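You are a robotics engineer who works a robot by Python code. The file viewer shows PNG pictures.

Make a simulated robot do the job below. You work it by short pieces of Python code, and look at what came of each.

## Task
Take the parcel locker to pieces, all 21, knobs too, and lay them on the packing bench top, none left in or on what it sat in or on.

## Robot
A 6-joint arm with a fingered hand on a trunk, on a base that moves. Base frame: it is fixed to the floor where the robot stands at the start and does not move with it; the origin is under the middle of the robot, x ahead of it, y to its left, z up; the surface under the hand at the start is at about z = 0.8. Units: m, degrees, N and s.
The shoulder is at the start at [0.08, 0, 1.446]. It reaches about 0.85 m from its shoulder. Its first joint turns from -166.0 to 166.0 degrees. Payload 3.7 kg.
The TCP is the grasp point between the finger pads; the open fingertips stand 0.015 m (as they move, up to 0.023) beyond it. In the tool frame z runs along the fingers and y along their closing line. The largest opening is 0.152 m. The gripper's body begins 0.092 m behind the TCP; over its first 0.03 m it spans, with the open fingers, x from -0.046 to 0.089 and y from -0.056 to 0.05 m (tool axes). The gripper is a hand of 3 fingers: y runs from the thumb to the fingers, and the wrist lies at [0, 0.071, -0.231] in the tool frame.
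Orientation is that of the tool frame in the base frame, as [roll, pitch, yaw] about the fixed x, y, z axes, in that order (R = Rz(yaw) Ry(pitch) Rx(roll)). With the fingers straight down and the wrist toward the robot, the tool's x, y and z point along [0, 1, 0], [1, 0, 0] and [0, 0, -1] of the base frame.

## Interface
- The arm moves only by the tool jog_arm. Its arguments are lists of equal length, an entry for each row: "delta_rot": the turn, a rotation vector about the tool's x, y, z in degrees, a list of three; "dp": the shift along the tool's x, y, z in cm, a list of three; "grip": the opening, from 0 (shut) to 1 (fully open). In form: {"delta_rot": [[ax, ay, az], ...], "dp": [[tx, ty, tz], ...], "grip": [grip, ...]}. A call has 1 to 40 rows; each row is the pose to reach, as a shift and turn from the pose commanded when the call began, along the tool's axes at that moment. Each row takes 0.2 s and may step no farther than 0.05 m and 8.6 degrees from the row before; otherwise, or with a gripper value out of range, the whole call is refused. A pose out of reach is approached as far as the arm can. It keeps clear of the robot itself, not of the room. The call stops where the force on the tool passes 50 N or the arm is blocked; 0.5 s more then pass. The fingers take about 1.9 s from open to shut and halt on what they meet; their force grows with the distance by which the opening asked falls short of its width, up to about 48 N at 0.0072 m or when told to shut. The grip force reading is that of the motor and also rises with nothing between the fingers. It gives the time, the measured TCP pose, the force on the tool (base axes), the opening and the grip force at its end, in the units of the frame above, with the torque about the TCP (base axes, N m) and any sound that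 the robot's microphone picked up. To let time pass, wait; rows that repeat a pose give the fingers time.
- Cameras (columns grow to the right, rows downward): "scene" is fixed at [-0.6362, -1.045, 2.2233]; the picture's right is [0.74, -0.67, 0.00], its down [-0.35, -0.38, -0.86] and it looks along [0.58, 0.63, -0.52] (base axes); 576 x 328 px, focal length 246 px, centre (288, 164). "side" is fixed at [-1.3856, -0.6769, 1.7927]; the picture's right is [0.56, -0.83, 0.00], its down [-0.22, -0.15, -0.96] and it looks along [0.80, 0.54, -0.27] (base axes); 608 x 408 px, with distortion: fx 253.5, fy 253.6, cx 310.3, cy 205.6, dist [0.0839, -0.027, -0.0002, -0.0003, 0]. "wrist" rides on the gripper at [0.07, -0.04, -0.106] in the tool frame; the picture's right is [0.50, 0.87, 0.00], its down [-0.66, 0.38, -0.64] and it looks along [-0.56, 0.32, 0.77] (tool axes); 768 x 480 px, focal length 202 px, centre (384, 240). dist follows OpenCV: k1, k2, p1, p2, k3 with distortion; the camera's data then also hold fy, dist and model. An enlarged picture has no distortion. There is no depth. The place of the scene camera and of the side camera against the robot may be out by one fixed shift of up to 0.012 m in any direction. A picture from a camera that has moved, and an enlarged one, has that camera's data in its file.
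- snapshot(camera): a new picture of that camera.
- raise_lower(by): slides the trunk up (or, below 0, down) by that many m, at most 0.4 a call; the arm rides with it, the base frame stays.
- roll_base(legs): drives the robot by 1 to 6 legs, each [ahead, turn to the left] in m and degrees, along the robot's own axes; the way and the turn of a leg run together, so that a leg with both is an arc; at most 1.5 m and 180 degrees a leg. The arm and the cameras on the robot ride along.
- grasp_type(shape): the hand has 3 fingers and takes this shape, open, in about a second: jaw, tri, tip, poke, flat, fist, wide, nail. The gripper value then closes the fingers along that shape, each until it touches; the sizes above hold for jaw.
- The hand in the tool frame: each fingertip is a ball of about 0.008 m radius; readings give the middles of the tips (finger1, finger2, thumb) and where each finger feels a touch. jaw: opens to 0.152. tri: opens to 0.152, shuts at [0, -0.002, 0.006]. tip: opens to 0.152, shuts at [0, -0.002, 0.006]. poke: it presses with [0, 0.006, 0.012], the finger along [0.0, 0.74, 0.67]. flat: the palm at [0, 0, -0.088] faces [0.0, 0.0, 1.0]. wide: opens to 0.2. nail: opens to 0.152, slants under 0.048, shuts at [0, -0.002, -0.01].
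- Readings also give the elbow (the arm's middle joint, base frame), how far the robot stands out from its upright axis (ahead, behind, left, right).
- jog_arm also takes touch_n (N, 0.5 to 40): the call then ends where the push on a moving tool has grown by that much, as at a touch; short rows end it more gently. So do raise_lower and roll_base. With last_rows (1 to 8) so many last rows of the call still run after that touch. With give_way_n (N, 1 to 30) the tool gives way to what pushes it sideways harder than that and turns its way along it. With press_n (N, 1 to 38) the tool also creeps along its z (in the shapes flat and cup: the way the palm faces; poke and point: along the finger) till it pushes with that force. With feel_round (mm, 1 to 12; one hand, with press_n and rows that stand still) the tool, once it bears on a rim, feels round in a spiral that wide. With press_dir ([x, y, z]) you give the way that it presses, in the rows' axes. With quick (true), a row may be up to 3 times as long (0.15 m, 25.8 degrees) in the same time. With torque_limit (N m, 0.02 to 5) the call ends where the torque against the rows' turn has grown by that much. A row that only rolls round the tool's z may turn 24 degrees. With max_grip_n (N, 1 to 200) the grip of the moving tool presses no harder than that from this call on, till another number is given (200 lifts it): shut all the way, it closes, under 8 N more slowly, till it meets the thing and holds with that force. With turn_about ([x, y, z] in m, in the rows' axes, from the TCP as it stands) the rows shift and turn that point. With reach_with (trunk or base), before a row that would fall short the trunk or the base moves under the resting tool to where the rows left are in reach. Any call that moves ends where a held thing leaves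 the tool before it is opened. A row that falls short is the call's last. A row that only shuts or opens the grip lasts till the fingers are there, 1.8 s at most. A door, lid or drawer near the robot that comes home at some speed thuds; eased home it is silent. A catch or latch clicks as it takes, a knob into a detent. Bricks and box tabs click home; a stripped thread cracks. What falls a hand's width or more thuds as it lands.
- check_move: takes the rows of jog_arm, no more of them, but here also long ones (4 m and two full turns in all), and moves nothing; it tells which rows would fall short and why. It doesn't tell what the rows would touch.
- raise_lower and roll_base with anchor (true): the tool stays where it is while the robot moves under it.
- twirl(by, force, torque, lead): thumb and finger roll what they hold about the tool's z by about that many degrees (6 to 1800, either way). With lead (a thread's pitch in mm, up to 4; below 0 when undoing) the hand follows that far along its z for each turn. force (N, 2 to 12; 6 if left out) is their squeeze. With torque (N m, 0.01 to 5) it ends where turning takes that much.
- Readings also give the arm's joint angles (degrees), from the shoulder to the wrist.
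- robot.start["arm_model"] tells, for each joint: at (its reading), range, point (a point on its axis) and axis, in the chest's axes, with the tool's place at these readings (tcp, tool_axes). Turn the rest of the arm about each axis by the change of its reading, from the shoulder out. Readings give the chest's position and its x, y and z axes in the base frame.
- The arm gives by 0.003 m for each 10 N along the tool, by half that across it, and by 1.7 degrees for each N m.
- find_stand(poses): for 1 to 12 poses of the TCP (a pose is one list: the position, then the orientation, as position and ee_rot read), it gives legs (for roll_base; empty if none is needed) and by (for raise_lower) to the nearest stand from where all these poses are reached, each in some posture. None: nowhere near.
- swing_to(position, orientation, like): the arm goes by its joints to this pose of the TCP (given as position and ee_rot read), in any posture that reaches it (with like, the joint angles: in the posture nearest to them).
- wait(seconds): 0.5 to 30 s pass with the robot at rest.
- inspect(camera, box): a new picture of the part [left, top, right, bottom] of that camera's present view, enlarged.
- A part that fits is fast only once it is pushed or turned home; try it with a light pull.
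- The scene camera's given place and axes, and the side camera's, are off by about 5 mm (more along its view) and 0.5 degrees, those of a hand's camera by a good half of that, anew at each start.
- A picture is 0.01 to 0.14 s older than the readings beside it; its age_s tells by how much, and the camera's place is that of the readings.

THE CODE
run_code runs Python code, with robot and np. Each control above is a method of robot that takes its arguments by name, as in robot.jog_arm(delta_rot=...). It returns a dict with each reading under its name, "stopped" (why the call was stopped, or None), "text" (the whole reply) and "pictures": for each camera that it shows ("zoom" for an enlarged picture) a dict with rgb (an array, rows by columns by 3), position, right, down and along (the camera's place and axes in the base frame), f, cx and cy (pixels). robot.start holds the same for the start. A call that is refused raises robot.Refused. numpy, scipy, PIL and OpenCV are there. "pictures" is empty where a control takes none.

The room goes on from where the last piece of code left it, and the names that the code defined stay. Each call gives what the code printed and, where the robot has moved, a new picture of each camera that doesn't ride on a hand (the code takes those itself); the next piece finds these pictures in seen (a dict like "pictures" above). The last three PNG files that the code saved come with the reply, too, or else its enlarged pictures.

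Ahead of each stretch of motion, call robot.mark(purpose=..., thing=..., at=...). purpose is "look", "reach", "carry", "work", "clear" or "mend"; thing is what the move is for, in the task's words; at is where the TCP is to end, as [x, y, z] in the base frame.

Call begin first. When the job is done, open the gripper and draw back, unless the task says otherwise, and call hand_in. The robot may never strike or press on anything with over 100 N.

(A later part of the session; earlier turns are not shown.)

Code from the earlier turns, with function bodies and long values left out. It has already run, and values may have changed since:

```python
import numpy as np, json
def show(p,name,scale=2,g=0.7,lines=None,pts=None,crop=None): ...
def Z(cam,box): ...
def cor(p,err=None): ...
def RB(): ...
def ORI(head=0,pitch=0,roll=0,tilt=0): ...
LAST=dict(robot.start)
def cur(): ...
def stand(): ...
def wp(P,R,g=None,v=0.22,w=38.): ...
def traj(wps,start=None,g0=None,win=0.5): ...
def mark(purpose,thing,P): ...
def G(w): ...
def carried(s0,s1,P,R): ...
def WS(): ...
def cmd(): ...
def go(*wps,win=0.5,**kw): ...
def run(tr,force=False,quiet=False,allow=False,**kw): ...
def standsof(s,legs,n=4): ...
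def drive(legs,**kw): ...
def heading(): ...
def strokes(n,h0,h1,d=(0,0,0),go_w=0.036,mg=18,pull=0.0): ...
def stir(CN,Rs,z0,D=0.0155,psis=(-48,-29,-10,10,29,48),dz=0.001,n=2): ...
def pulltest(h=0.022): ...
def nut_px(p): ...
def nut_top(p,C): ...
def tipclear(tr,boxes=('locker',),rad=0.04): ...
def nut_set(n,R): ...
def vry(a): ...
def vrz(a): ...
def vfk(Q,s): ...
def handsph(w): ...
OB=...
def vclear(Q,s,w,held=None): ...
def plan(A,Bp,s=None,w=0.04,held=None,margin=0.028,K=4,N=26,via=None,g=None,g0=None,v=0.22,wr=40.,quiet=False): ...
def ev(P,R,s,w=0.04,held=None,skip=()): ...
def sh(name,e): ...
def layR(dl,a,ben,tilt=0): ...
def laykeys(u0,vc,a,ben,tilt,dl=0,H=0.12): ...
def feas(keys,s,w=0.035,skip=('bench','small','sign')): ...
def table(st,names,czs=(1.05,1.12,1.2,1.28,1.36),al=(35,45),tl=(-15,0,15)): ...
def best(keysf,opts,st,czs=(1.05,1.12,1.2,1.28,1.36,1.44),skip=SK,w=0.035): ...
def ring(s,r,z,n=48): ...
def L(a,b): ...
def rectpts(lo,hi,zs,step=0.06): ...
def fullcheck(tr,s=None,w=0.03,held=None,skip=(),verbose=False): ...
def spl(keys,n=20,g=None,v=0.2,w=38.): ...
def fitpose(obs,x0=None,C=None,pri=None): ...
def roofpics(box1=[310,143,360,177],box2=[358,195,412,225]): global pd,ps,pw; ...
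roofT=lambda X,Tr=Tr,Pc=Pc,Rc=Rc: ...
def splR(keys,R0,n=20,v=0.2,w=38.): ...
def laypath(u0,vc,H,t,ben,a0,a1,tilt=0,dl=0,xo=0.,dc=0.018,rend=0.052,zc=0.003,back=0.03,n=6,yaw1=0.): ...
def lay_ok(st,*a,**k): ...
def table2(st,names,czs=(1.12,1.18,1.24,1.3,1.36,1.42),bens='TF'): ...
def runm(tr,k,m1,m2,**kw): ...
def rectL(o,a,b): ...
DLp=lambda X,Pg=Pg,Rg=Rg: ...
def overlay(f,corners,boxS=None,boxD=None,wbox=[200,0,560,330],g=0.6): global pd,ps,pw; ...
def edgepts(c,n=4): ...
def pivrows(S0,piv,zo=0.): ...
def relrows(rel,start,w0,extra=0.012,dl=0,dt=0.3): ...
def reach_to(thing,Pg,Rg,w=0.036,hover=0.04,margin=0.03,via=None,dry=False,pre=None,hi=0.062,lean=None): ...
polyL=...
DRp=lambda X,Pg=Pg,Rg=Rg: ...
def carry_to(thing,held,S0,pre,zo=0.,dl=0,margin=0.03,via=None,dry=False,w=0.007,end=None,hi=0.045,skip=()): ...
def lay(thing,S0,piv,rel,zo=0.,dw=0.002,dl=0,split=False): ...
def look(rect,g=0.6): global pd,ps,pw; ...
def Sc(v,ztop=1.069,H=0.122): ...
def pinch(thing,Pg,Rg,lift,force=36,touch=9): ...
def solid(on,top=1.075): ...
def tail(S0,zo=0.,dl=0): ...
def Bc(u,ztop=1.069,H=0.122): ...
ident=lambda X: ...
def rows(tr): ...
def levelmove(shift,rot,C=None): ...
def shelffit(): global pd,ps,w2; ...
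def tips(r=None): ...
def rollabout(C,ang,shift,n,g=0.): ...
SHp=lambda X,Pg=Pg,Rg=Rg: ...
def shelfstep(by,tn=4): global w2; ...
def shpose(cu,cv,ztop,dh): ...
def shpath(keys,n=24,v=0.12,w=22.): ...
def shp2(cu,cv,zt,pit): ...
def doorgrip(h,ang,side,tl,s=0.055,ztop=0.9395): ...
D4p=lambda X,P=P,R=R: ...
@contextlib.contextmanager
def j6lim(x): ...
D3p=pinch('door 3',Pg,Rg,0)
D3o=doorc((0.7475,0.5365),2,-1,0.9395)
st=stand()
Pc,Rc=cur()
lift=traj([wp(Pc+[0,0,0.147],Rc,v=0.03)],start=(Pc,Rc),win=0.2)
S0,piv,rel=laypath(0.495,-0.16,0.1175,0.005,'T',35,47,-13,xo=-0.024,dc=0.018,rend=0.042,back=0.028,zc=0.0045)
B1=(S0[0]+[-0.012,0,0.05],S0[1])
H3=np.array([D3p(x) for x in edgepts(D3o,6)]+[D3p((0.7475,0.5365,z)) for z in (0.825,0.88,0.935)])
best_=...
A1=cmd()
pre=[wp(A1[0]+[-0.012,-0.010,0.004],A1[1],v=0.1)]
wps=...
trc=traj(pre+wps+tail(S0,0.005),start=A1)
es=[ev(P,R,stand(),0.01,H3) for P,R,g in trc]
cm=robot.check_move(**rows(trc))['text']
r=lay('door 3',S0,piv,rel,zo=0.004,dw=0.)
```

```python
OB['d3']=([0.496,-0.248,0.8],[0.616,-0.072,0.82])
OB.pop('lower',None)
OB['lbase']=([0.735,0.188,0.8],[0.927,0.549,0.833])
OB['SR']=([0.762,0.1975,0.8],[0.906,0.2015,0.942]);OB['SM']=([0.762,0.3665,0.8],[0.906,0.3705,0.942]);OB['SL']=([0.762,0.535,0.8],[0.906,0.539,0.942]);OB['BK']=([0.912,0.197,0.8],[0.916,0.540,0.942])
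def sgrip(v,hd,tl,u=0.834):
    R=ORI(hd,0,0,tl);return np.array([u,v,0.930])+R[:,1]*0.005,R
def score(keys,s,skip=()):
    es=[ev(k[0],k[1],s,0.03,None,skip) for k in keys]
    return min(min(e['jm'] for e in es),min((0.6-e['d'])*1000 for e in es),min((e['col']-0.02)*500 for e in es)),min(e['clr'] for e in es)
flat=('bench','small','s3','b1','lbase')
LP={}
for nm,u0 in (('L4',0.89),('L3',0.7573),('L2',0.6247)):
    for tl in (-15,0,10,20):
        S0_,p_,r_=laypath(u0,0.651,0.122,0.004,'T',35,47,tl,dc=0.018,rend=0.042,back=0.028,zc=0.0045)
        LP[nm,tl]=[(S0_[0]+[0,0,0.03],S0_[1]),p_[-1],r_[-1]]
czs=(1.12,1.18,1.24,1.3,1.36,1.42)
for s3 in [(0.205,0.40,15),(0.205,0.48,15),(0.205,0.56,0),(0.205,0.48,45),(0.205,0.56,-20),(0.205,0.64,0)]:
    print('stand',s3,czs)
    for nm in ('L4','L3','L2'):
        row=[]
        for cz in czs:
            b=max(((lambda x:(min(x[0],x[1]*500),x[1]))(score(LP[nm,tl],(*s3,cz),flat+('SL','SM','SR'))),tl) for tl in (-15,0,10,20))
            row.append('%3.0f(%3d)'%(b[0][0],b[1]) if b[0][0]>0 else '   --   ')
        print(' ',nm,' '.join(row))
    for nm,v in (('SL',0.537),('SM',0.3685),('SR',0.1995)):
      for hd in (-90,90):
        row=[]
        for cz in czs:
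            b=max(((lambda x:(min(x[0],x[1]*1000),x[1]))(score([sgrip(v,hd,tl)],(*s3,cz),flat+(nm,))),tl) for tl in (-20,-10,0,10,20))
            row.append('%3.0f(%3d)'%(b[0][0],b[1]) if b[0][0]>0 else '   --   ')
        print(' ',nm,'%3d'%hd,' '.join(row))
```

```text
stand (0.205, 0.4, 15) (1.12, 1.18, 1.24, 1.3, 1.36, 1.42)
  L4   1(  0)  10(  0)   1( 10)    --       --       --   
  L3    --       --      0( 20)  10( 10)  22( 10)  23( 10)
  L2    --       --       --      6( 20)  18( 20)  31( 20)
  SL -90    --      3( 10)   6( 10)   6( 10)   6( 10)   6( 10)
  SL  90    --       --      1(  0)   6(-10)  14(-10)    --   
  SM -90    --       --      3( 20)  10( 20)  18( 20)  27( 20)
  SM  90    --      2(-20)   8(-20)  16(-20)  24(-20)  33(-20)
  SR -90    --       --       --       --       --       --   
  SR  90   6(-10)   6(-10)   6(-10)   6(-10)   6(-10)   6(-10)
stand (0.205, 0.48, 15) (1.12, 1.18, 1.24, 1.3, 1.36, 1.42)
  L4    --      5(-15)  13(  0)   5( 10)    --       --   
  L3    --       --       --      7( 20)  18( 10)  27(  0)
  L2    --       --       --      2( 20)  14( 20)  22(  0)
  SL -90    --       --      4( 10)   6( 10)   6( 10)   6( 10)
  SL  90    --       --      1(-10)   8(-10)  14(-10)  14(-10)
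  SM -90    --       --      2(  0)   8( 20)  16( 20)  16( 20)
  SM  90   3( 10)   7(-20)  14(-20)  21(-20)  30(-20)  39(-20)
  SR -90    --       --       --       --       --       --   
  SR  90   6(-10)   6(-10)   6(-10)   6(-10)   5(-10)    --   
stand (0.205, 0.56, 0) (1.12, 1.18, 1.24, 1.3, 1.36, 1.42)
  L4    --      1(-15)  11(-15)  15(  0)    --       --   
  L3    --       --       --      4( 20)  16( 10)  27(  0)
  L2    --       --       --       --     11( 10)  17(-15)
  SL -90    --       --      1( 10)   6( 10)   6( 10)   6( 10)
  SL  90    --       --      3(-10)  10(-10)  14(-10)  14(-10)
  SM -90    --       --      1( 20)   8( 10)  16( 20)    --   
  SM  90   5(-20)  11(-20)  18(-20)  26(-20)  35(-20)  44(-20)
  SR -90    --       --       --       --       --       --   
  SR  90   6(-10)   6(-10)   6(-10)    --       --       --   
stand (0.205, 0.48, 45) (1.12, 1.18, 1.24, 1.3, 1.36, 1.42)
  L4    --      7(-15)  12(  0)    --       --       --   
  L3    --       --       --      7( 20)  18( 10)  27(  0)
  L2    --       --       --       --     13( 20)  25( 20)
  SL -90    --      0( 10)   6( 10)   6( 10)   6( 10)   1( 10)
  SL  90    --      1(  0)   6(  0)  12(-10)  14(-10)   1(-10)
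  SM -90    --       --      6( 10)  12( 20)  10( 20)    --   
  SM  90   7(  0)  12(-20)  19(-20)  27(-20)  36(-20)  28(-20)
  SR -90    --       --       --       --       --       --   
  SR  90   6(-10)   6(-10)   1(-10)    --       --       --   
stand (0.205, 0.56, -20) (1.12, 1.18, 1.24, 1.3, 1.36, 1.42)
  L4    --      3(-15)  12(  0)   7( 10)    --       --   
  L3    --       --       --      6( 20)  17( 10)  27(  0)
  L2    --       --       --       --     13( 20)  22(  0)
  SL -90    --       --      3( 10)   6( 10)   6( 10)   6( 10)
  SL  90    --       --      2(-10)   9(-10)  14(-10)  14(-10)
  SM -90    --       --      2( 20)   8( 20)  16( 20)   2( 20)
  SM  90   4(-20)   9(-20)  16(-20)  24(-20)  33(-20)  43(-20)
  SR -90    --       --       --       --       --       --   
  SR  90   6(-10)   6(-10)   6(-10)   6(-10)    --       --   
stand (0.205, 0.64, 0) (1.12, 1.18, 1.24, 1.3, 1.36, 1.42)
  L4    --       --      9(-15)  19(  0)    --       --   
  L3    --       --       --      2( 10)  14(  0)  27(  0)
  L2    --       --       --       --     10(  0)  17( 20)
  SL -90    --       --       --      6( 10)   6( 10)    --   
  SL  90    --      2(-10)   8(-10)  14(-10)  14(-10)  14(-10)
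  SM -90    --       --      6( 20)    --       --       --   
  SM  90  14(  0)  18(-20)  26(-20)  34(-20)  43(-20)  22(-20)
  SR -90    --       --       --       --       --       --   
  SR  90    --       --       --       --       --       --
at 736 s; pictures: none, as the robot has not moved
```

```python
tls=(-25,-20,-15,-10,-5,0,5,10,15,20)
print('clearance of the hand at the grip (mm), rows: u; cols: tilt',tls)
s_=(0.205,0.5,10,1.33)
for nm,v in (('SL',0.537),('SM',0.3685),('SR',0.1995)):
    for hd in (-90,90):
        for u in (0.815,0.825,0.834):
            print(nm,hd,u,[int(1000*min(ev(sgrip(v,hd,tl,u)[0]+[0,0,dz_],sgrip(v,hd,tl,u)[1],s_ if nm!='SR' else (0.208,0.144,27.8,1.4),0.032,None,flat+(nm,))['clr'] for dz_ in (0,0.03))) for tl in tls])
for nm,u0 in (('L4',0.89),('L3',0.7573),('L2',0.6247)):
    for tl in tls:
        S0_,p_,r_=laypath(u0,0.651,0.122,0.004,'T',35,47,tl,dc=0.018,rend=0.042,back=0.028,zc=0.0045)
        LP[nm,tl]=[(S0_[0]+[0,0,0.03],S0_[1]),p_[-1],r_[-1]]
for s3 in [(0.205,0.50,10),(0.205,0.56,0),(0.205,0.62,0),(0.205,0.60,-20)]:
    print('stand',s3,tls)
    for nm,cz in (('L4',1.2),('L4',1.25),('L4',1.3),('L4',1.34),('L3',1.3),('L3',1.34),('L3',1.38),('L2',1.34),('L2',1.38)):
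        print('  ',nm,cz,[int(min(x[0],x[1]*500)) for x in (score(LP[nm,tl],(*s3,cz),flat+('SL','SM','SR')) for tl in tls)])
```

```text
clearance of the hand at the grip (mm), rows: u; cols: tilt (-25, -20, -15, -10, -5, 0, 5, 10, 15, 20)
SL -90 0.815 [-1, 3, -3, 3, 12, 16, 6, -4, -16, -26]
SL -90 0.825 [-1, 3, -4, -5, 3, 6, 10, 4, -6, -17]
SL -90 0.834 [-2, 3, -4, -12, -4, -1, 1, 5, 2, -9]
SL 90 0.815 [-33, -26, -16, -4, 6, 16, 16, 9, 10, -1]
SL 90 0.825 [-27, -17, -6, 4, 16, 16, 9, 0, 8, -1]
SL 90 0.834 [-19, -9, 2, 13, 16, 9, 0, -1, 7, -2]
SM -90 0.815 [69, 71, 74, 65, 53, 48, 53, 56, 58, 61]
SM -90 0.825 [66, 68, 71, 65, 52, 41, 43, 46, 49, 52]
SM -90 0.834 [64, 65, 68, 64, 52, 41, 34, 37, 40, 43]
SM 90 0.815 [62, 61, 58, 56, 53, 48, 43, 38, 45, 44]
SM 90 0.825 [54, 52, 49, 46, 43, 39, 34, 33, 46, 44]
SM 90 0.834 [45, 43, 40, 37, 34, 32, 27, 33, 47, 45]
SR -90 0.815 [-9, 0, -1, -3, -4, -4, -1, -4, -15, -26]
SR -90 0.825 [-8, -1, -1, -2, -3, -4, -4, -1, -6, -17]
SR -90 0.834 [-7, -2, 0, -1, -2, 0, -4, -4, 0, -8]
SR 90 0.815 [-34, -27, -16, -5, 6, 16, 13, 7, -4, -5]
SR 90 0.825 [-28, -18, -7, 4, 10, 6, 7, 6, -6, -7]
SR 90 0.834 [-20, -9, 1, 5, 2, -1, 5, 6, -6, -8]
stand (0.205, 0.5, 10) (-25, -20, -15, -10, -5, 0, 5, 10, 15, 20)
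   L4 1.2 [-10, 2, 7, 5, 5, 4, 4, 4, -2, -11]
   L4 1.25 [-26, -12, 0, 9, 14, 13, 13, 6, -2, -11]
   L4 1.3 [-45, -31, -19, -9, -1, 4, 8, 6, -2, -11]
   L4 1.34 [-62, -48, -36, -26, -18, -13, -9, -8, -10, -13]
   L3 1.3 [1, 1, 2, 2, 3, 3, 4, 5, 5, 6]
   L3 1.34 [10, 9, 10, 10, 11, 11, 12, 13, 13, 8]
   L3 1.38 [16, 18, 18, 19, 19, 20, 20, 21, 15, 8]
   L2 1.34 [-3, -1, 0, 1, 3, 5, 6, 8, 9, 9]
   L2 1.38 [4, 6, 8, 9, 11, 13, 15, 16, 17, 17]
stand (0.205, 0.56, 0) (-25, -20, -15, -10, -5, 0, 5, 10, 15, 20)
   L4 1.2 [6, 5, 3, 3, 2, 2, 2, 2, 0, -8]
   L4 1.25 [-9, 3, 12, 11, 11, 11, 11, 8, 0, -8]
   L4 1.3 [-28, -16, -5, 3, 10, 14, 16, 8, 0, -8]
   L4 1.34 [-46, -33, -23, -14, -7, -3, -1, -2, -5, -10]
   L3 1.3 [0, 0, 1, 1, 2, 2, 2, 3, 3, 4]
   L3 1.34 [8, 8, 9, 9, 10, 10, 11, 11, 11, 8]
   L3 1.38 [17, 17, 17, 17, 18, 19, 19, 19, 15, 8]
   L2 1.34 [-3, -1, 0, 1, 3, 4, 6, 6, 7, 7]
   L2 1.38 [5, 6, 8, 10, 12, 13, 14, 12, 12, 13]
stand (0.205, 0.62, 0) (-25, -20, -15, -10, -5, 0, 5, 10, 15, 20)
   L4 1.2 [4, 2, 2, 1, 1, 1, 1, 1, 1, -4]
   L4 1.25 [6, 11, 10, 10, 9, 9, 9, 10, 3, -4]
   L4 1.3 [-13, -2, 7, 13, 18, 19, 19, 12, 3, -4]
   L4 1.34 [-31, -20, -11, -4, 0, 2, 2, 0, -5, -12]
   L3 1.3 [0, 0, 1, 1, 1, 1, 1, 2, 2, 2]
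   L3 1.34 [8, 8, 9, 9, 9, 9, 10, 10, 10, 8]
   L3 1.38 [16, 16, 17, 17, 18, 18, 18, 18, 15, 8]
   L2 1.34 [-1, 0, 1, 3, 4, 5, 5, 5, 4, 3]
   L2 1.38 [7, 8, 10, 12, 12, 9, 8, 9, 12, 11]
stand (0.205, 0.6, -20) (-25, -20, -15, -10, -5, 0, 5, 10, 15, 20)
   L4 1.2 [6, 5, 4, 3, 3, 3, 3, 3, 0, -7]
   L4 1.25 [-9, 2, 12, 12, 11, 11, 11, 9, 0, -7]
   L4 1.3 [-29, -16, -6, 2, 8, 12, 13, 9, 0, -7]
   L4 1.34 [-46, -34, -24, -15, -9, -5, -4, -5, -8, -14]
   L3 1.3 [1, 1, 1, 1, 2, 2, 3, 3, 3, 3]
   L3 1.34 [8, 9, 9, 9, 10, 10, 11, 11, 11, 8]
   L3 1.38 [17, 17, 17, 18, 18, 19, 19, 19, 15, 8]
   L2 1.34 [-2, -1, 0, 2, 3, 5, 6, 6, 6, 6]
   L2 1.38 [5, 7, 9, 10, 12, 13, 14, 15, 15, 14]
at 736 s; pictures: none, as the robot has not moved
```

```python
czs=(1.18,1.24,1.3,1.36,1.42,1.475)
for tl in (-15,0,15):
    S0_,p_,r_=laypath(0.483,0.3865,0.122,0.004,'F',45,48,tl,dc=0.018,rend=0.042,back=0.028,zc=0.0045,ex=0.006)
    LP['F1',tl]=[(S0_[0]+[0,0,0.03],S0_[1]),p_[-1],r_[-1]]
for s3 in [(0.205,0.40,15),(0.205,0.44,15),(0.205,0.48,15),(0.205,0.52,10),(0.205,0.56,0),(0.205,0.56,20),(0.205,0.62,0)]:
    print('stand',s3,czs)
    for tl in (0,):
        print('  F1',tl,[int(score(LP['F1',tl],(*s3,cz),flat)[0]) for cz in czs],np.round(ev(*LP['F1',tl][1][:2],(*s3,1.36))['q']))
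        Rb=ORI(180,-16,0,tl);Pb=np.array([0.9075,0.3685,0.930])
        print('  BK',tl,[int(score([(Pb,Rb)],(*s3,cz),flat+('BK','SM'))[0]) for cz in czs],np.round(ev(Pb,Rb,(*s3,1.3))['q']),'%.3f'%ev(Pb,Rb,(*s3,1.3),0.03,None,flat+('BK','SM'))['clr'])
    for nm,v,hd in (('SR',0.1995,90),('SM',0.3685,90),('SL',0.537,90),('SL',0.537,-90)):
        print('  ',nm,hd,[int(score([sgrip(v,hd,0,0.817)],(*s3,cz),flat+(nm,))[0]) for cz in czs])
    for nm in ('L4','L3','L2'): print('  ',nm,[int(score(LP[nm,0],(*s3,cz),flat)[0]) for cz in czs])
print('here',[int(score([sgrip(0.1995,90,0,0.817)],(*stand()[:3],cz),flat+('SR',))[0]) for cz in czs])
```

```text
stand (0.205, 0.4, 15) (1.18, 1.24, 1.3, 1.36, 1.42, 1.475)
  F1 0 [-18, -6, 3, 1, -3, -7] [ 89. -41. 110.  88. -72.  70.]
  BK 0 [-3, -2, -1, 0, 2, -3] [ 21.  39.  75.   6. -58. 174.] 0.056
   SR 90 [8, 14, 22, 10, -11, -37]
   SM 90 [-4, 0, 7, 15, 5, -20]
   SL 90 [-9, -3, 3, -2, -24, -49]
   SL -90 [0, 5, 11, 20, 4, -21]
   L4 [9, -3, -24, -51, -81, -112]
   L3 [-13, -3, 8, 20, 14, -21]
   L2 [-26, -14, -1, 10, 23, 36]
stand (0.205, 0.44, 15) (1.18, 1.24, 1.3, 1.36, 1.42, 1.475)
  F1 0 [-15, -3, 8, 19, 19, 17] [ 97. -35. 108.  84. -81.  74.]
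  BK 0 [0, 1, 3, 6, 11, -8] [ 26.  40.  72.  10. -58. 168.] 0.056
   SR 90 [13, 19, 16, 0, -22, -47]
   SM 90 [-2, 3, 10, 18, 5, -20]
   SL 90 [-9, -3, 2, 9, -13, -38]
   SL -90 [-3, 2, 9, 17, 5, -20]
   L4 [5, 10, -11, -37, -69, -101]
   L3 [-16, -5, 5, 18, 28, -8]
   L2 [-29, -16, -3, 9, 22, 35]
stand (0.205, 0.48, 15) (1.18, 1.24, 1.3, 1.36, 1.42, 1.475)
  F1 0 [-11, 0, 11, 21, 23, 24] [100. -29. 106.  83. -83.  78.]
  BK 0 [3, 5, 8, 12, 13, -15] [ 30.  42.  69.  15. -57. 163.] 0.056
   SR 90 [19, 14, 3, -13, -35, -60]
   SM 90 [0, 6, 13, 21, 2, -22]
   SL 90 [-8, -3, 3, 12, -4, -30]
   SL -90 [-5, 0, 6, 14, 4, -21]
   L4 [2, 12, 0, -27, -58, -91]
   L3 [-18, -7, 4, 16, 29, 3]
   L2 [-31, -17, -3, 9, 22, 31]
stand (0.205, 0.52, 10) (1.18, 1.24, 1.3, 1.36, 1.42, 1.475)
  F1 0 [-7, 3, 14, 21, 23, 23] [ 97. -23. 103.  83. -85.  80.]
  BK 0 [7, 9, 13, 18, 6, -22] [ 29.  44.  66.  18. -56. 159.] 0.056
   SR 90 [6, 1, -8, -25, -47, -70]
   SM 90 [3, 8, 15, 23, 0, -25]
   SL 90 [-7, -2, 4, 12, 1, -24]
   SL -90 [-7, -1, 4, 13, 2, -23]
   L4 [0, 10, 8, -18, -50, -83]
   L3 [-19, -8, 3, 15, 28, 11]
   L2 [-32, -18, -4, 9, 21, 22]
stand (0.205, 0.56, 0) (1.18, 1.24, 1.3, 1.36, 1.42, 1.475)
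  F1 0 [-3, 6, 17, 17, 18, 19] [ 88. -19. 100.  82. -86.  82.]
  BK 0 [9, 12, 16, 22, 0, -28] [ 21.  45.  63.  21. -56. 155.] 0.056
   SR 90 [-3, -8, -19, -35, -56, -80]
   SM 90 [5, 11, 18, 20, -3, -28]
   SL 90 [-6, -1, 5, 13, 5, -20]
   SL -90 [-8, -3, 3, 11, 0, -25]
   L4 [0, 9, 14, -13, -45, -78]
   L3 [-20, -9, 2, 14, 27, 16]
   L2 [-33, -18, -4, 9, 15, 17]
stand (0.205, 0.56, 20) (1.18, 1.24, 1.3, 1.36, 1.42, 1.475)
  F1 0 [1, 10, 21, 23, 25, 23] [107. -15.  97.  83. -86.  83.]
  BK 0 [13, 16, 21, 11, -13, -41] [ 44.  49.  55.  25. -53. 151.] 0.056
   SR 90 [-21, -26, -36, -52, -73, -96]
   SM 90 [9, 14, 22, 9, -13, -38]
   SL 90 [-4, 1, 7, 16, 3, -22]
   SL -90 [-8, -3, 3, 12, -9, -34]
   L4 [0, 9, 13, -14, -46, -79]
   L3 [-20, -9, 2, 14, 27, 17]
   L2 [-33, -18, -4, 9, 12, 14]
stand (0.205, 0.62, 0) (1.18, 1.24, 1.3, 1.36, 1.42, 1.475)
  F1 0 [7, 15, 20, 22, 23, 23] [ 88. -10.  93.  82. -87.  83.]
  BK 0 [16, 20, 23, 3, -22, -49] [ 27.  51.  50.  29. -52. 146.] 0.056
   SR 90 [-34, -39, -49, -64, -85, -107]
   SM 90 [11, 17, 22, 5, -17, -42]
   SL 90 [-3, 2, 9, 17, 7, -18]
   SL -90 [-9, -4, 2, 10, -12, -38]
   L4 [-2, 7, 19, -7, -40, -73]
   L3 [-21, -10, 1, 14, 27, 23]
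   L2 [-34, -18, -4, 9, 7, 9]
here [-7, -1, 4, 13, -4, -30]
at 736 s; pictures: none, as the robot has not moved
```

```python
print(LAST['stands out'])
legs=[[-0.036,20],[0,42.2],[0.31,0],[0.046,-75]]
st=stand();SS=standsof(st,legs,4);print(np.round(SS,3))
res=[]
solid(True,1.095)
for u in (0.6,0.64,0.68):
  for v in (0.15,0.22,0.29):
    for z in (1.0,1.06,1.12,1.18):
      for hd in (0,30,60,90):
        for pit in (15,30,45):
            P=np.array([u,v,z]);R=ORI(hd,pit,0,0)
            sc=[score([(P,R)],s) for s in SS[::2]+[SS[-1]]]
            res.append((min(min(a for a,b in sc),(min(b for a,b in sc)-0.02)*500),u,v,z,hd,pit))
solid(False)
res.sort(reverse=True);print(*[np.round(r_,2) for r_ in res[:14]],sep='\n')
```

```text
[0.268, 0.268, 0.304, 0.485]
[[ 0.208  0.144 27.832  1.471]
 [ 0.201  0.139 32.832  1.471]
 [ 0.193  0.134 37.832  1.471]
 [ 0.186  0.128 42.832  1.471]
 [ 0.18   0.122 47.832  1.471]
 [ 0.18   0.122 58.382  1.471]
 [ 0.18   0.122 68.932  1.471]
 [ 0.18   0.122 79.482  1.471]
 [ 0.18   0.122 90.032  1.471]
 [ 0.18   0.199 90.032  1.471]
 [ 0.18   0.277 90.032  1.471]
 [ 0.18   0.354 90.032  1.471]
 [ 0.18   0.432 90.032  1.471]
 [ 0.182  0.443 71.282  1.471]
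 [ 0.187  0.453 52.532  1.471]
 [ 0.195  0.461 33.782  1.471]
 [ 0.206  0.466 15.032  1.471]]
[ 1.03  0.64  0.29  1.   60.   45.  ]
[ 0.15  0.6   0.29  1.   90.   45.  ]
[-1.05  0.6   0.15  1.   90.   15.  ]
[-2.41  0.68  0.29  1.   30.   45.  ]
[-2.49  0.68  0.22  1.   30.   45.  ]
[-2.96  0.64  0.29  1.   90.   30.  ]
[-3.47  0.64  0.22  1.   90.   15.  ]
[-3.62  0.6   0.22  1.   90.   30.  ]
[-4.84  0.68  0.29  1.   60.   45.  ]
[-5.56  0.6   0.29  1.   90.   30.  ]
[-6.05  0.6   0.22  1.   90.   15.  ]
[-6.85  0.68  0.22  1.    0.   45.  ]
[-6.85  0.64  0.29  1.   90.   15.  ]
[-7.28  0.68  0.15  1.    0.   45.  ]
at 736 s; pictures: none, as the robot has not moved
```

```python
res=[]
solid(True,1.095)
for u in (0.54,0.58,0.62,0.66):
  for v in (0.22,0.29,0.36,0.43):
    for z in (0.9,0.95,1.0):
      for hd in (0,30,60,90):
        for pit in (0,15,30,45):
            P=np.array([u,v,z]);R=ORI(hd,pit,0,0)
            sc=[score([(P,R)],s) for s in [SS[i] for i in (0,4,8,9,10,11,12,14,16)]]
            res.append((min(min(a for a,b in sc),(min(b for a,b in sc)-0.02)*500),u,v,z,hd,pit))
res.sort(reverse=True);print(*[np.round(r_,2).tolist() for r_ in res[:12]],sep='\n')
_,u,v,z,hd,pit=res[0]
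for s in SS[::2]: sh(str(np.round(s,2)),ev(np.array([u,v,z]),ORI(hd,pit,0,0),s))
print('ride')
Pc,Rc=cmd()
for s in SS[::2]:
    P,R=carried(st,s,Pc+[0,0,0.08],Rc);sh(str(np.round(P,2)),ev(P,R,s,0.05))
solid(False)
```

```text
[14.76, 0.62, 0.43, 0.9, 90.0, 30.0]
[12.65, 0.66, 0.43, 0.95, 0.0, 45.0]
[12.47, 0.66, 0.43, 0.9, 0.0, 45.0]
[11.5, 0.62, 0.43, 0.95, 0.0, 45.0]
[10.75, 0.62, 0.43, 0.9, 0.0, 45.0]
[10.53, 0.58, 0.36, 0.9, 0.0, 45.0]
[10.48, 0.58, 0.43, 0.9, 30.0, 45.0]
[10.4, 0.62, 0.43, 0.95, 90.0, 45.0]
[10.35, 0.58, 0.43, 0.95, 30.0, 45.0]
[10.32, 0.58, 0.36, 0.95, 0.0, 45.0]
[10.08, 0.62, 0.29, 0.9, 90.0, 15.0]
[9.87, 0.66, 0.43, 0.9, 30.0, 30.0]
[ 0.21  0.14 27.83  1.47] [ -2  16  77  -9 -99 -61] d 0.517 clr 0.057 ('locker', np.int64(10)) col 0.199 jm 16(4)
[ 0.19  0.13 37.83  1.47] [ 10  20  72  -9 -96 -63] d 0.531 clr 0.057 ('locker', np.int64(10)) col 0.217 jm 19(4)
[ 0.18  0.12 47.83  1.47] [ 21  24  65  -9 -94 -63] d 0.548 clr 0.057 ('locker', np.int64(10)) col 0.230 jm 21(4)
[ 0.18  0.12 68.93  1.47] [ 45  28  59  -9 -91 -66] d 0.560 clr 0.057 ('locker', np.int64(10)) col 0.204 jm 24(4)
[ 0.18  0.12 90.03  1.47] [ 68  34  48  -9 -86 -67] d 0.580 clr 0.057 ('locker', np.int64(10)) col 0.170 jm 29(4)
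[ 0.18  0.28 90.03  1.47] [ 88  26  62 -10 -89 -87] d 0.554 clr 0.057 ('locker', np.int64(10)) col 0.094 jm 26(4)
[ 0.18  0.43 90.03  1.47] [ 107   31   54  -10  -82 -106] d 0.570 clr 0.057 ('locker', np.int64(10)) col 0.050 jm 33(4)
[ 0.19  0.45 52.53  1.47] [  73   19   73   -9  -89 -110] d 0.529 clr 0.057 ('locker', np.int64(10)) col 0.116 jm 26(4)
[ 0.21  0.47 15.03  1.47] [  33    9   87  -10  -93 -109] d 0.488 clr 0.057 ('locker', np.int64(10)) col 0.146 jm 22(4)
ride
[ 0.51 -0.18  0.93] [ 96   6  92  -2 -89 -60] d 0.471 clr 0.073 ('d3', np.int64(12)) col 0.062 jm 26(4)
[ 0.54 -0.14  0.93] [ 96   6  92  -2 -89 -60] d 0.471 clr 0.072 ('d3', np.int64(12)) col 0.062 jm 26(4)
[ 0.57 -0.08  0.93] [ 96   6  92  -2 -89 -60] d 0.471 clr 0.072 ('d3', np.int64(12)) col 0.062 jm 26(4)
[0.62 0.07 0.93] [ 96   6  92  -2 -89 -60] d 0.471 clr 0.078 ('small', np.int64(12)) col 0.062 jm 26(4)
[0.61 0.23 0.93] [ 96   6  92  -2 -89 -60] d 0.471 clr 0.067 ('small', np.int64(12)) col 0.062 jm 26(4)
[0.61 0.39 0.93] [ 96   6  92  -2 -89 -60] d 0.471 clr 0.084 ('locker', np.int64(9)) col 0.062 jm 26(4)
[0.61 0.54 0.93] [ 96   6  92  -2 -89 -60] d 0.471 clr 0.084 ('locker', np.int64(9)) col 0.062 jm 26(4)
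[0.59 0.28 0.93] [ 96   6  92  -2 -89 -60] d 0.471 clr 0.089 ('bench', np.int64(12)) col 0.062 jm 26(4)
[0.42 0.08 0.93] [ 96   6  92  -2 -89 -60] d 0.471 clr 0.104 ('small', np.int64(6)) col 0.062 jm 26(4)
at 736 s; pictures: none, as the robot has not moved
```

```python
Pc,Rc=cmd();st=stand()
Pl=Pc+[0,0,0.095]
legsA=[[-0.036,20],[0,42.2],[0.18,0]];legsB=[[0.132,0],[0.046,-75]]
SA=standsof(st,legsA,4);Pa,Ra=carried(st,SA[-1],Pl,Rc);print(np.round(Pa,3))
solid(True,1.095)
print('ride',min(ev(*carried(st,s,Pl,Rc),s,0.04)['clr'] for s in SA))
SB=standsof(SA[-1],legsB,4)
for s in SB: sh(str(np.round(s,2)),ev(Pa,Ra,s,0.04))
solid(False)
```

```text
[0.608 0.413 0.944]
ride 0.08419892413539377
[ 0.18  0.3  90.03  1.47] [ 96   7  96  -2 -92 -60] d 0.461 clr 0.089 ('locker', np.int64(9)) col 0.062 jm 23(4)
[ 0.18  0.33 90.03  1.47] [101   7  94  -1 -92 -65] d 0.464 clr 0.089 ('locker', np.int64(9)) col 0.054 jm 23(4)
[ 0.18  0.37 90.03  1.47] [107   9  93   0 -91 -70] d 0.470 clr 0.089 ('locker', np.int64(9)) col 0.045 jm 24(4)
[ 0.18  0.4  90.03  1.47] [112  11  90   1 -91 -75] d 0.479 clr 0.089 ('locker', np.int64(9)) col 0.034 jm 24(4)
[ 0.18  0.43 90.03  1.47] [116  13  87   2 -90 -80] d 0.489 clr 0.089 ('locker', np.int64(9)) col 0.021 jm 25(4)
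[ 0.18  0.45 71.28  1.47] [101   9  92   3 -91 -83] d 0.473 clr 0.089 ('locker', np.int64(9)) col 0.053 jm 24(4)
[ 0.19  0.46 52.53  1.47] [ 84   5  97   3 -93 -85] d 0.454 clr 0.089 ('locker', np.int64(9)) col 0.077 jm 22(4)
[ 0.2   0.46 33.78  1.47] [ 66   0 103   3 -94 -85] d 0.434 clr 0.089 ('locker', np.int64(9)) col 0.085 jm 21(4)
[ 0.21  0.47 15.03  1.47] [ 46  -4 108   3 -94 -85] d 0.416 clr 0.089 ('locker', np.int64(9)) col 0.076 jm 21(4)
at 736 s; pictures: none, as the robot has not moved
```

```python
mark('clear','door 3',Pl)
r=go(wp(Pl,Rc,G(0.04),v=0.15),win=0.4)
legsA=[[-0.036,20],[0,42.2],[0.312,0]]
Pa,Ra=carried(stand(),standsof(stand(),legsA,4)[-1],Pl,Rc)
mark('reach','lower right side panel',Pa)
r=drive(legsA)
print(np.round(standsof(stand(),[[0.046,-75]],4),3))
```

```text
rows 6 OK lo [ 96   6  74  -2 -92 -60] hi [ 96   8  96  -2 -72 -59] step [0 1 6 0 6 0] dmax 0.526 clr 0.061 elbow/column @ 0
t 738.0 P [ 0.506  -0.1835  0.9445] z [ 0.668 -0.224 -0.71 ] y [0.728 0.    0.685] F [-0.1 -0.7  0.1] M [-0.03 -0.01  0.  ] w 0.0405 ff 0.0 q [ 96   7  95  -1 -92 -60] stand [ 0.208  0.144 27.832  1.471] stopped None ["joints allow a turn about the tool's z of: [240.0, -90.0]", 'stops so far: 1, the hardest at 52 N']
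t 743.3 P [0.611  0.5383 0.9444] z [ 0.512  0.483 -0.71 ] y [0.345 0.641 0.686] F [-0.2 -0.3  0.4] M [ 0.   -0.01  0.02] w 0.0397 ff 0.2 q [ 96   7  95  -1 -92 -60] stand [ 0.181  0.429 89.624  1.471] stopped None ['stops so far: 1, the hardest at 52 N']
[[ 0.181  0.429 89.624  1.471]
 [ 0.183  0.44  70.874  1.471]
 [ 0.188  0.45  52.124  1.471]
 [ 0.197  0.458 33.374  1.471]
 [ 0.207  0.462 14.624  1.471]]
at 743 s; pictures: scene, side
```

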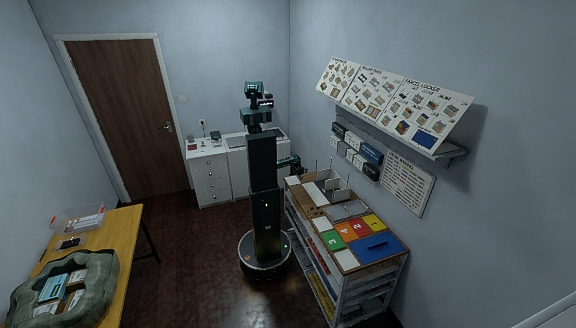

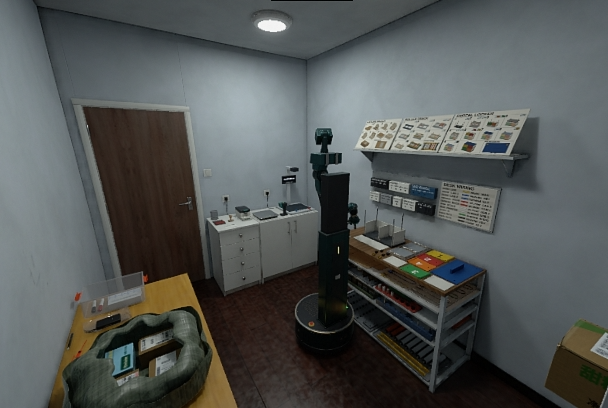

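```python
ps0=Z('scene',[306,158,362,208]);pd0=Z('side',[352,204,412,252])
Pa,Ra=cur();SB=standsof(stand(),[[0.045,-75]],4)
solid(True,1.095)
for s in SB: sh(str(np.round(s,2)),ev(Pa,Ra,s,0.04))
solid(False)
r=drive([[0.045,-75]],anchor=True)
SRc=Sc(0.1995,0.942);SMc=Sc(0.3685,0.942);SLc=Sc(0.537,0.942);BKc=Bc(0.914,0.942)
ln=polyL(SRc)+polyL(SMc)+polyL(SLc)+polyL(BKc)
show(cor(ps0),'a.png',1.8,g=0.6,lines=ln);show(cor(pd0),'b.png',1.8,g=0.6,lines=ln)
pw=WS();show(cor(pw),'c.png',1.4,g=0.6,lines=ln)
```

```text
[ 0.18  0.43 89.62  1.47] [ 96   7  95  -1 -92 -60] d 0.462 clr 0.086 ('locker', np.int64(9)) col 0.062 jm 23(4)
[ 0.18  0.44 70.87  1.47] [ 79   2 101  -1 -93 -61] d 0.443 clr 0.086 ('locker', np.int64(9)) col 0.079 jm 22(4)
[ 0.19  0.45 52.12  1.47] [ 60  -2 106  -1 -94 -62] d 0.424 clr 0.086 ('locker', np.int64(9)) col 0.080 jm 21(4)
[ 0.2   0.46 33.37  1.47] [ 40  -7 111  -1 -94 -60] d 0.406 clr 0.086 ('locker', np.int64(9)) col 0.065 jm 21(4)
[ 0.21  0.46 14.62  1.47] [ 17 -11 114  -2 -94 -56] d 0.392 clr 0.086 ('locker', np.int64(9)) col 0.042 jm 21(4)
t 754.4 P [0.6124 0.537  0.9433] z [ 0.519  0.475 -0.711] y [0.351 0.64  0.684] F [ 0.3  0.6 -0.1] M [-0.02 -0.01  0.02] w 0.0397 ff 0.0 q [ 17 -11 114  -2 -93 -56] stand [ 0.205  0.465 14.004  1.47 ] stopped None ['stops so far: 1, the hardest at 52 N']
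at 754 s; pictures: scene, side, a.png, b.png, c.png
```

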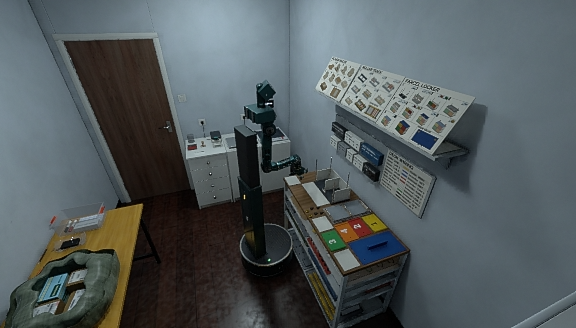

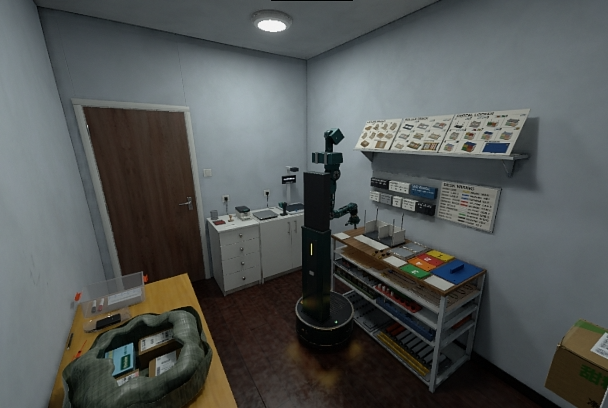

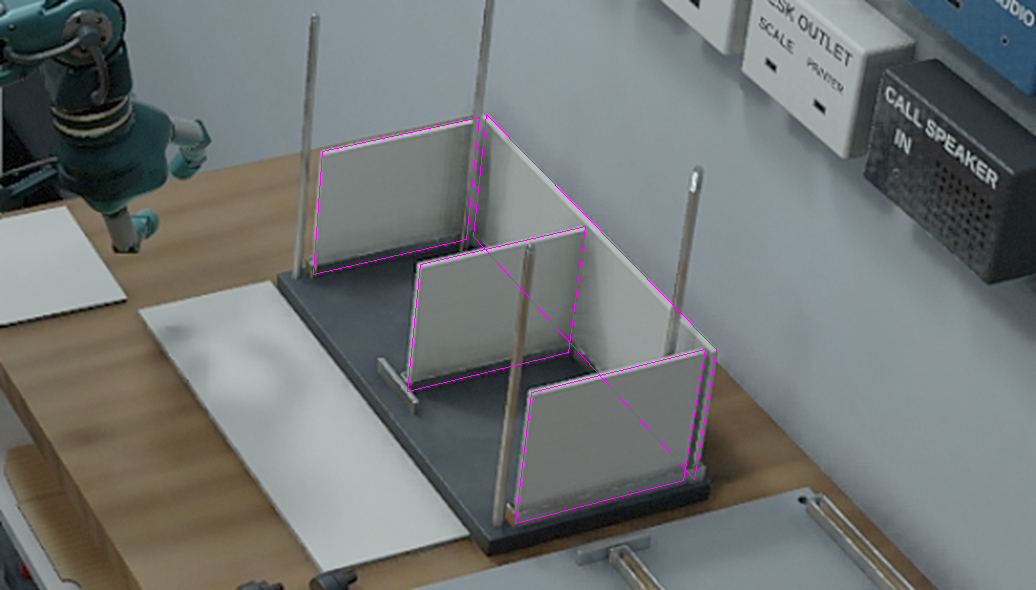

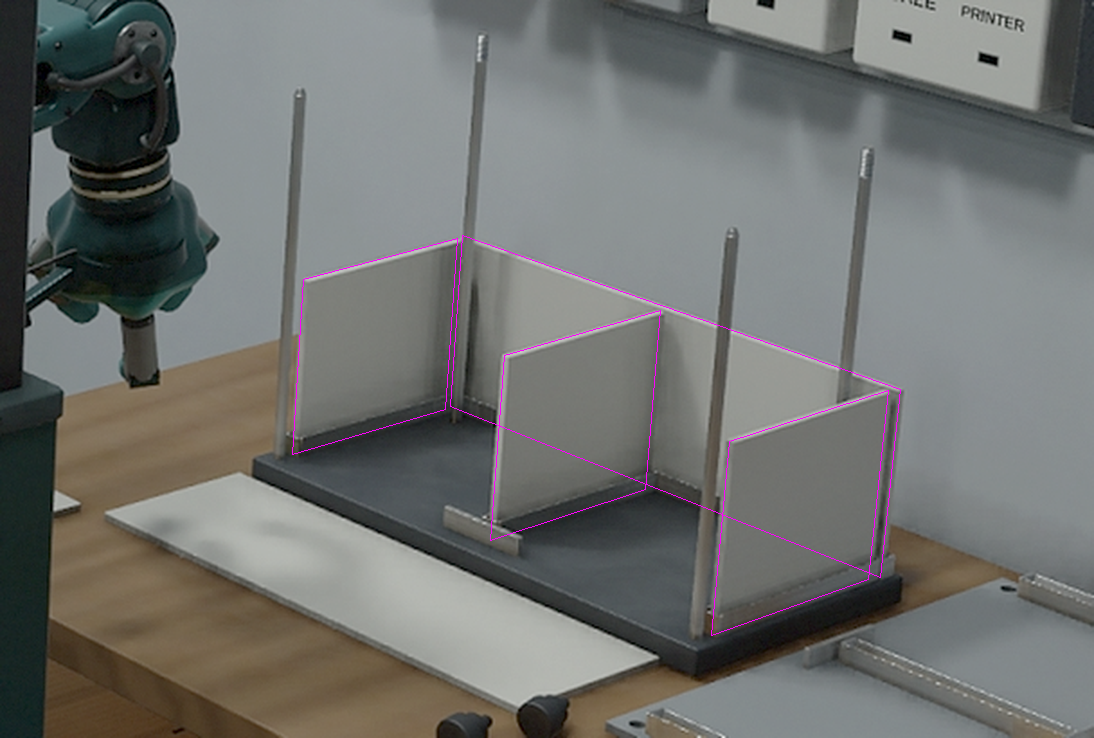

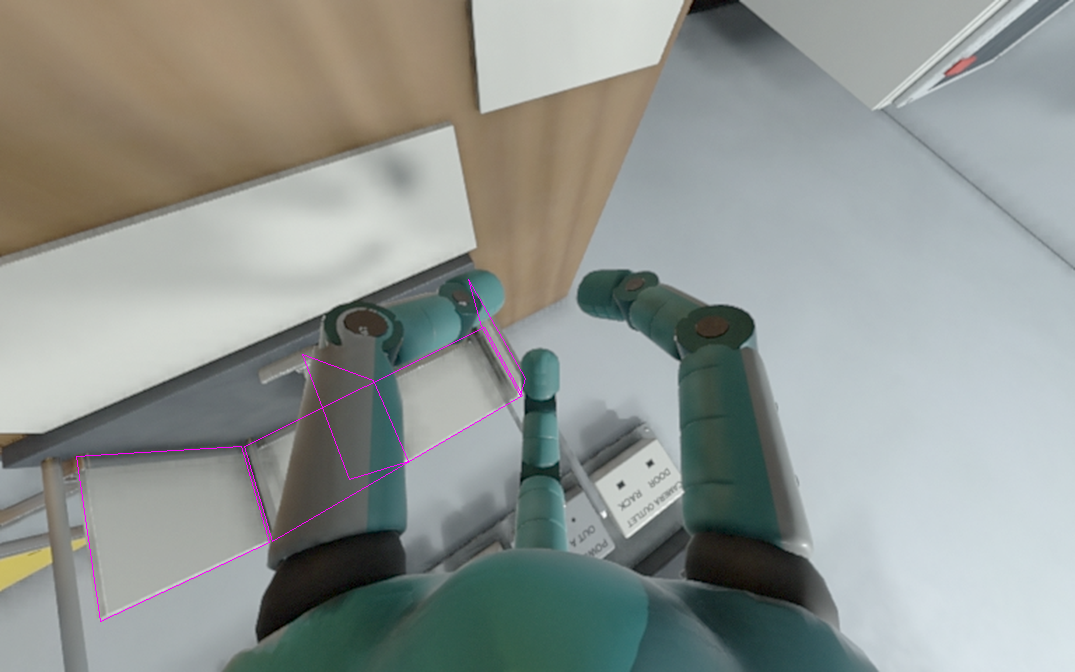

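```python
st=stand();print(np.round(st,3))
for hd in (-90,90):
  for tl,u in ((0,0.817),(4,0.822),(-3,0.82)):
    Pg,Rg=sgrip(0.537,hd,tl,u)
    print(hd,tl,u,[(cz,int(score([(Pg+[0,0,0.03],Rg),(Pg,Rg)],(*st[:3],cz),flat+('SL',))[0])) for cz in (1.3,1.33,1.36,1.39)],'clr',[round(ev(Pg+[0,0,z_],Rg,(*st[:3],1.36+z_),0.032,None,flat+('SL',))['clr'],3) for z_ in (0,0.03,0.06,0.09,0.12,0.15)])
for tl in (0,4):
  S0,piv,rel=laypath(0.887,0.651,0.122,0.004,'T',35,47,tl,xo=0.0,dc=0.018,rend=0.042,back=0.028,zc=0.0045)
  for cz in (1.2,1.23,1.26,1.29):
    print(tl,cz,[(np.round(e['q']).astype(int).tolist(),round(e['d'],3),round(e['clr'],3),e['what'][0]) for e in (ev(k[0],k[1],(*st[:3],cz),0.03,None,flat+('SL',)) for k in ((S0[0]+[-0.012,0,0.03],S0[1]),piv[-1],rel[-1]))])
```

```text
[ 0.205  0.465 14.004  1.47 ]
-90 0 0.817 [(1.3, 3), (1.33, 7), (1.36, 11), (1.39, 15)] clr [np.float64(0.014), np.float64(0.014), np.float64(0.014), np.float64(0.014), np.float64(0.014), np.float64(0.026)]
-90 4 0.822 [(1.3, 5), (1.33, 8), (1.36, 12), (1.39, 16)] clr [np.float64(0.013), np.float64(0.013), np.float64(0.013), np.float64(0.013), np.float64(0.013), np.float64(0.023)]
-90 -3 0.82 [(1.3, 4), (1.33, 8), (1.36, 12), (1.39, 4)] clr [np.float64(0.009), np.float64(0.009), np.float64(0.009), np.float64(0.009), np.float64(0.009), np.float64(0.021)]
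90 0 0.817 [(1.3, 0), (1.33, 3), (1.36, 7), (1.39, 4)] clr [np.float64(0.016), np.float64(0.016), np.float64(0.021), np.float64(0.021), np.float64(0.025), np.float64(0.033)]
90 4 0.822 [(1.3, 1), (1.33, 5), (1.36, -3), (1.39, -14)] clr [np.float64(0.014), np.float64(0.014), np.float64(0.014), np.float64(0.024), np.float64(0.031), np.float64(0.038)]
90 -3 0.82 [(1.3, 0), (1.33, 3), (1.36, 7), (1.39, 12)] clr [np.float64(0.016), np.float64(0.016), np.float64(0.021), np.float64(0.021), np.float64(0.025), np.float64(0.033)]
0 1.2 [([-5, 45, 77, -5, -107, 17], np.float64(0.518), np.float64(0.054), 'rodFL'), ([-4, 50, 56, -1, -104, 17], np.float64(0.567), np.float64(0.045), 'rodFL'), ([-4, 49, 63, -1, -109, 18], np.float64(0.552), np.float64(0.046), 'rodFL')]
0 1.23 [([-5, 43, 74, -5, -102, 17], np.float64(0.526), np.float64(0.054), 'rodFL'), ([-4, 50, 51, -1, -98, 18], np.float64(0.575), np.float64(0.045), 'rodFL'), ([-4, 48, 59, -1, -104, 18], np.float64(0.561), np.float64(0.046), 'rodFL')]
0 1.26 [([-5, 41, 71, -5, -97, 18], np.float64(0.534), np.float64(0.054), 'rodFL'), ([-4, 50, 45, -1, -91, 18], np.float64(0.585), np.float64(0.045), 'rodFL'), ([-4, 47, 54, -1, -98, 18], np.float64(0.57), np.float64(0.046), 'rodFL')]
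0 1.29 [([-5, 40, 66, -5, -92, 18], np.float64(0.545), np.float64(0.054), 'rodFL'), ([-4, 51, 35, -1, -83, 18], np.float64(0.597), np.float64(0.045), 'rodFL'), ([-4, 47, 48, -1, -91, 18], np.float64(0.581), np.float64(0.046), 'rodFL')]
4 1.2 [([-3, 44, 78, -2, -107, 14], np.float64(0.514), np.float64(0.04), 'rodFL'), ([-2, 49, 58, 2, -104, 14], np.float64(0.562), np.float64(0.031), 'rodFL'), ([-2, 48, 65, 2, -109, 15], np.float64(0.548), np.float64(0.032), 'rodFL')]
4 1.23 [([-3, 42, 76, -2, -102, 14], np.float64(0.521), np.float64(0.041), 'rodFL'), ([-2, 48, 53, 2, -98, 14], np.float64(0.571), np.float64(0.03), 'rodFL'), ([-2, 46, 61, 2, -104, 14], np.float64(0.556), np.float64(0.031), 'rodFL')]
4 1.26 [([-3, 40, 72, -1, -97, 14], np.float64(0.53), np.float64(0.041), 'rodFL'), ([-2, 48, 47, 2, -92, 14], np.float64(0.581), np.float64(0.03), 'rodFL'), ([-2, 46, 56, 2, -98, 14], np.float64(0.566), np.float64(0.031), 'rodFL')]
4 1.29 [([-3, 39, 68, -1, -92, 14], np.float64(0.541), np.float64(0.041), 'rodFL'), ([-2, 49, 39, 2, -84, 13], np.float64(0.593), np.float64(0.031), 'rodFL'), ([-2, 45, 50, 2, -92, 14], np.float64(0.577), np.float64(0.031), 'rodFL')]
at 754 s; pictures: none, as the robot has not moved
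```

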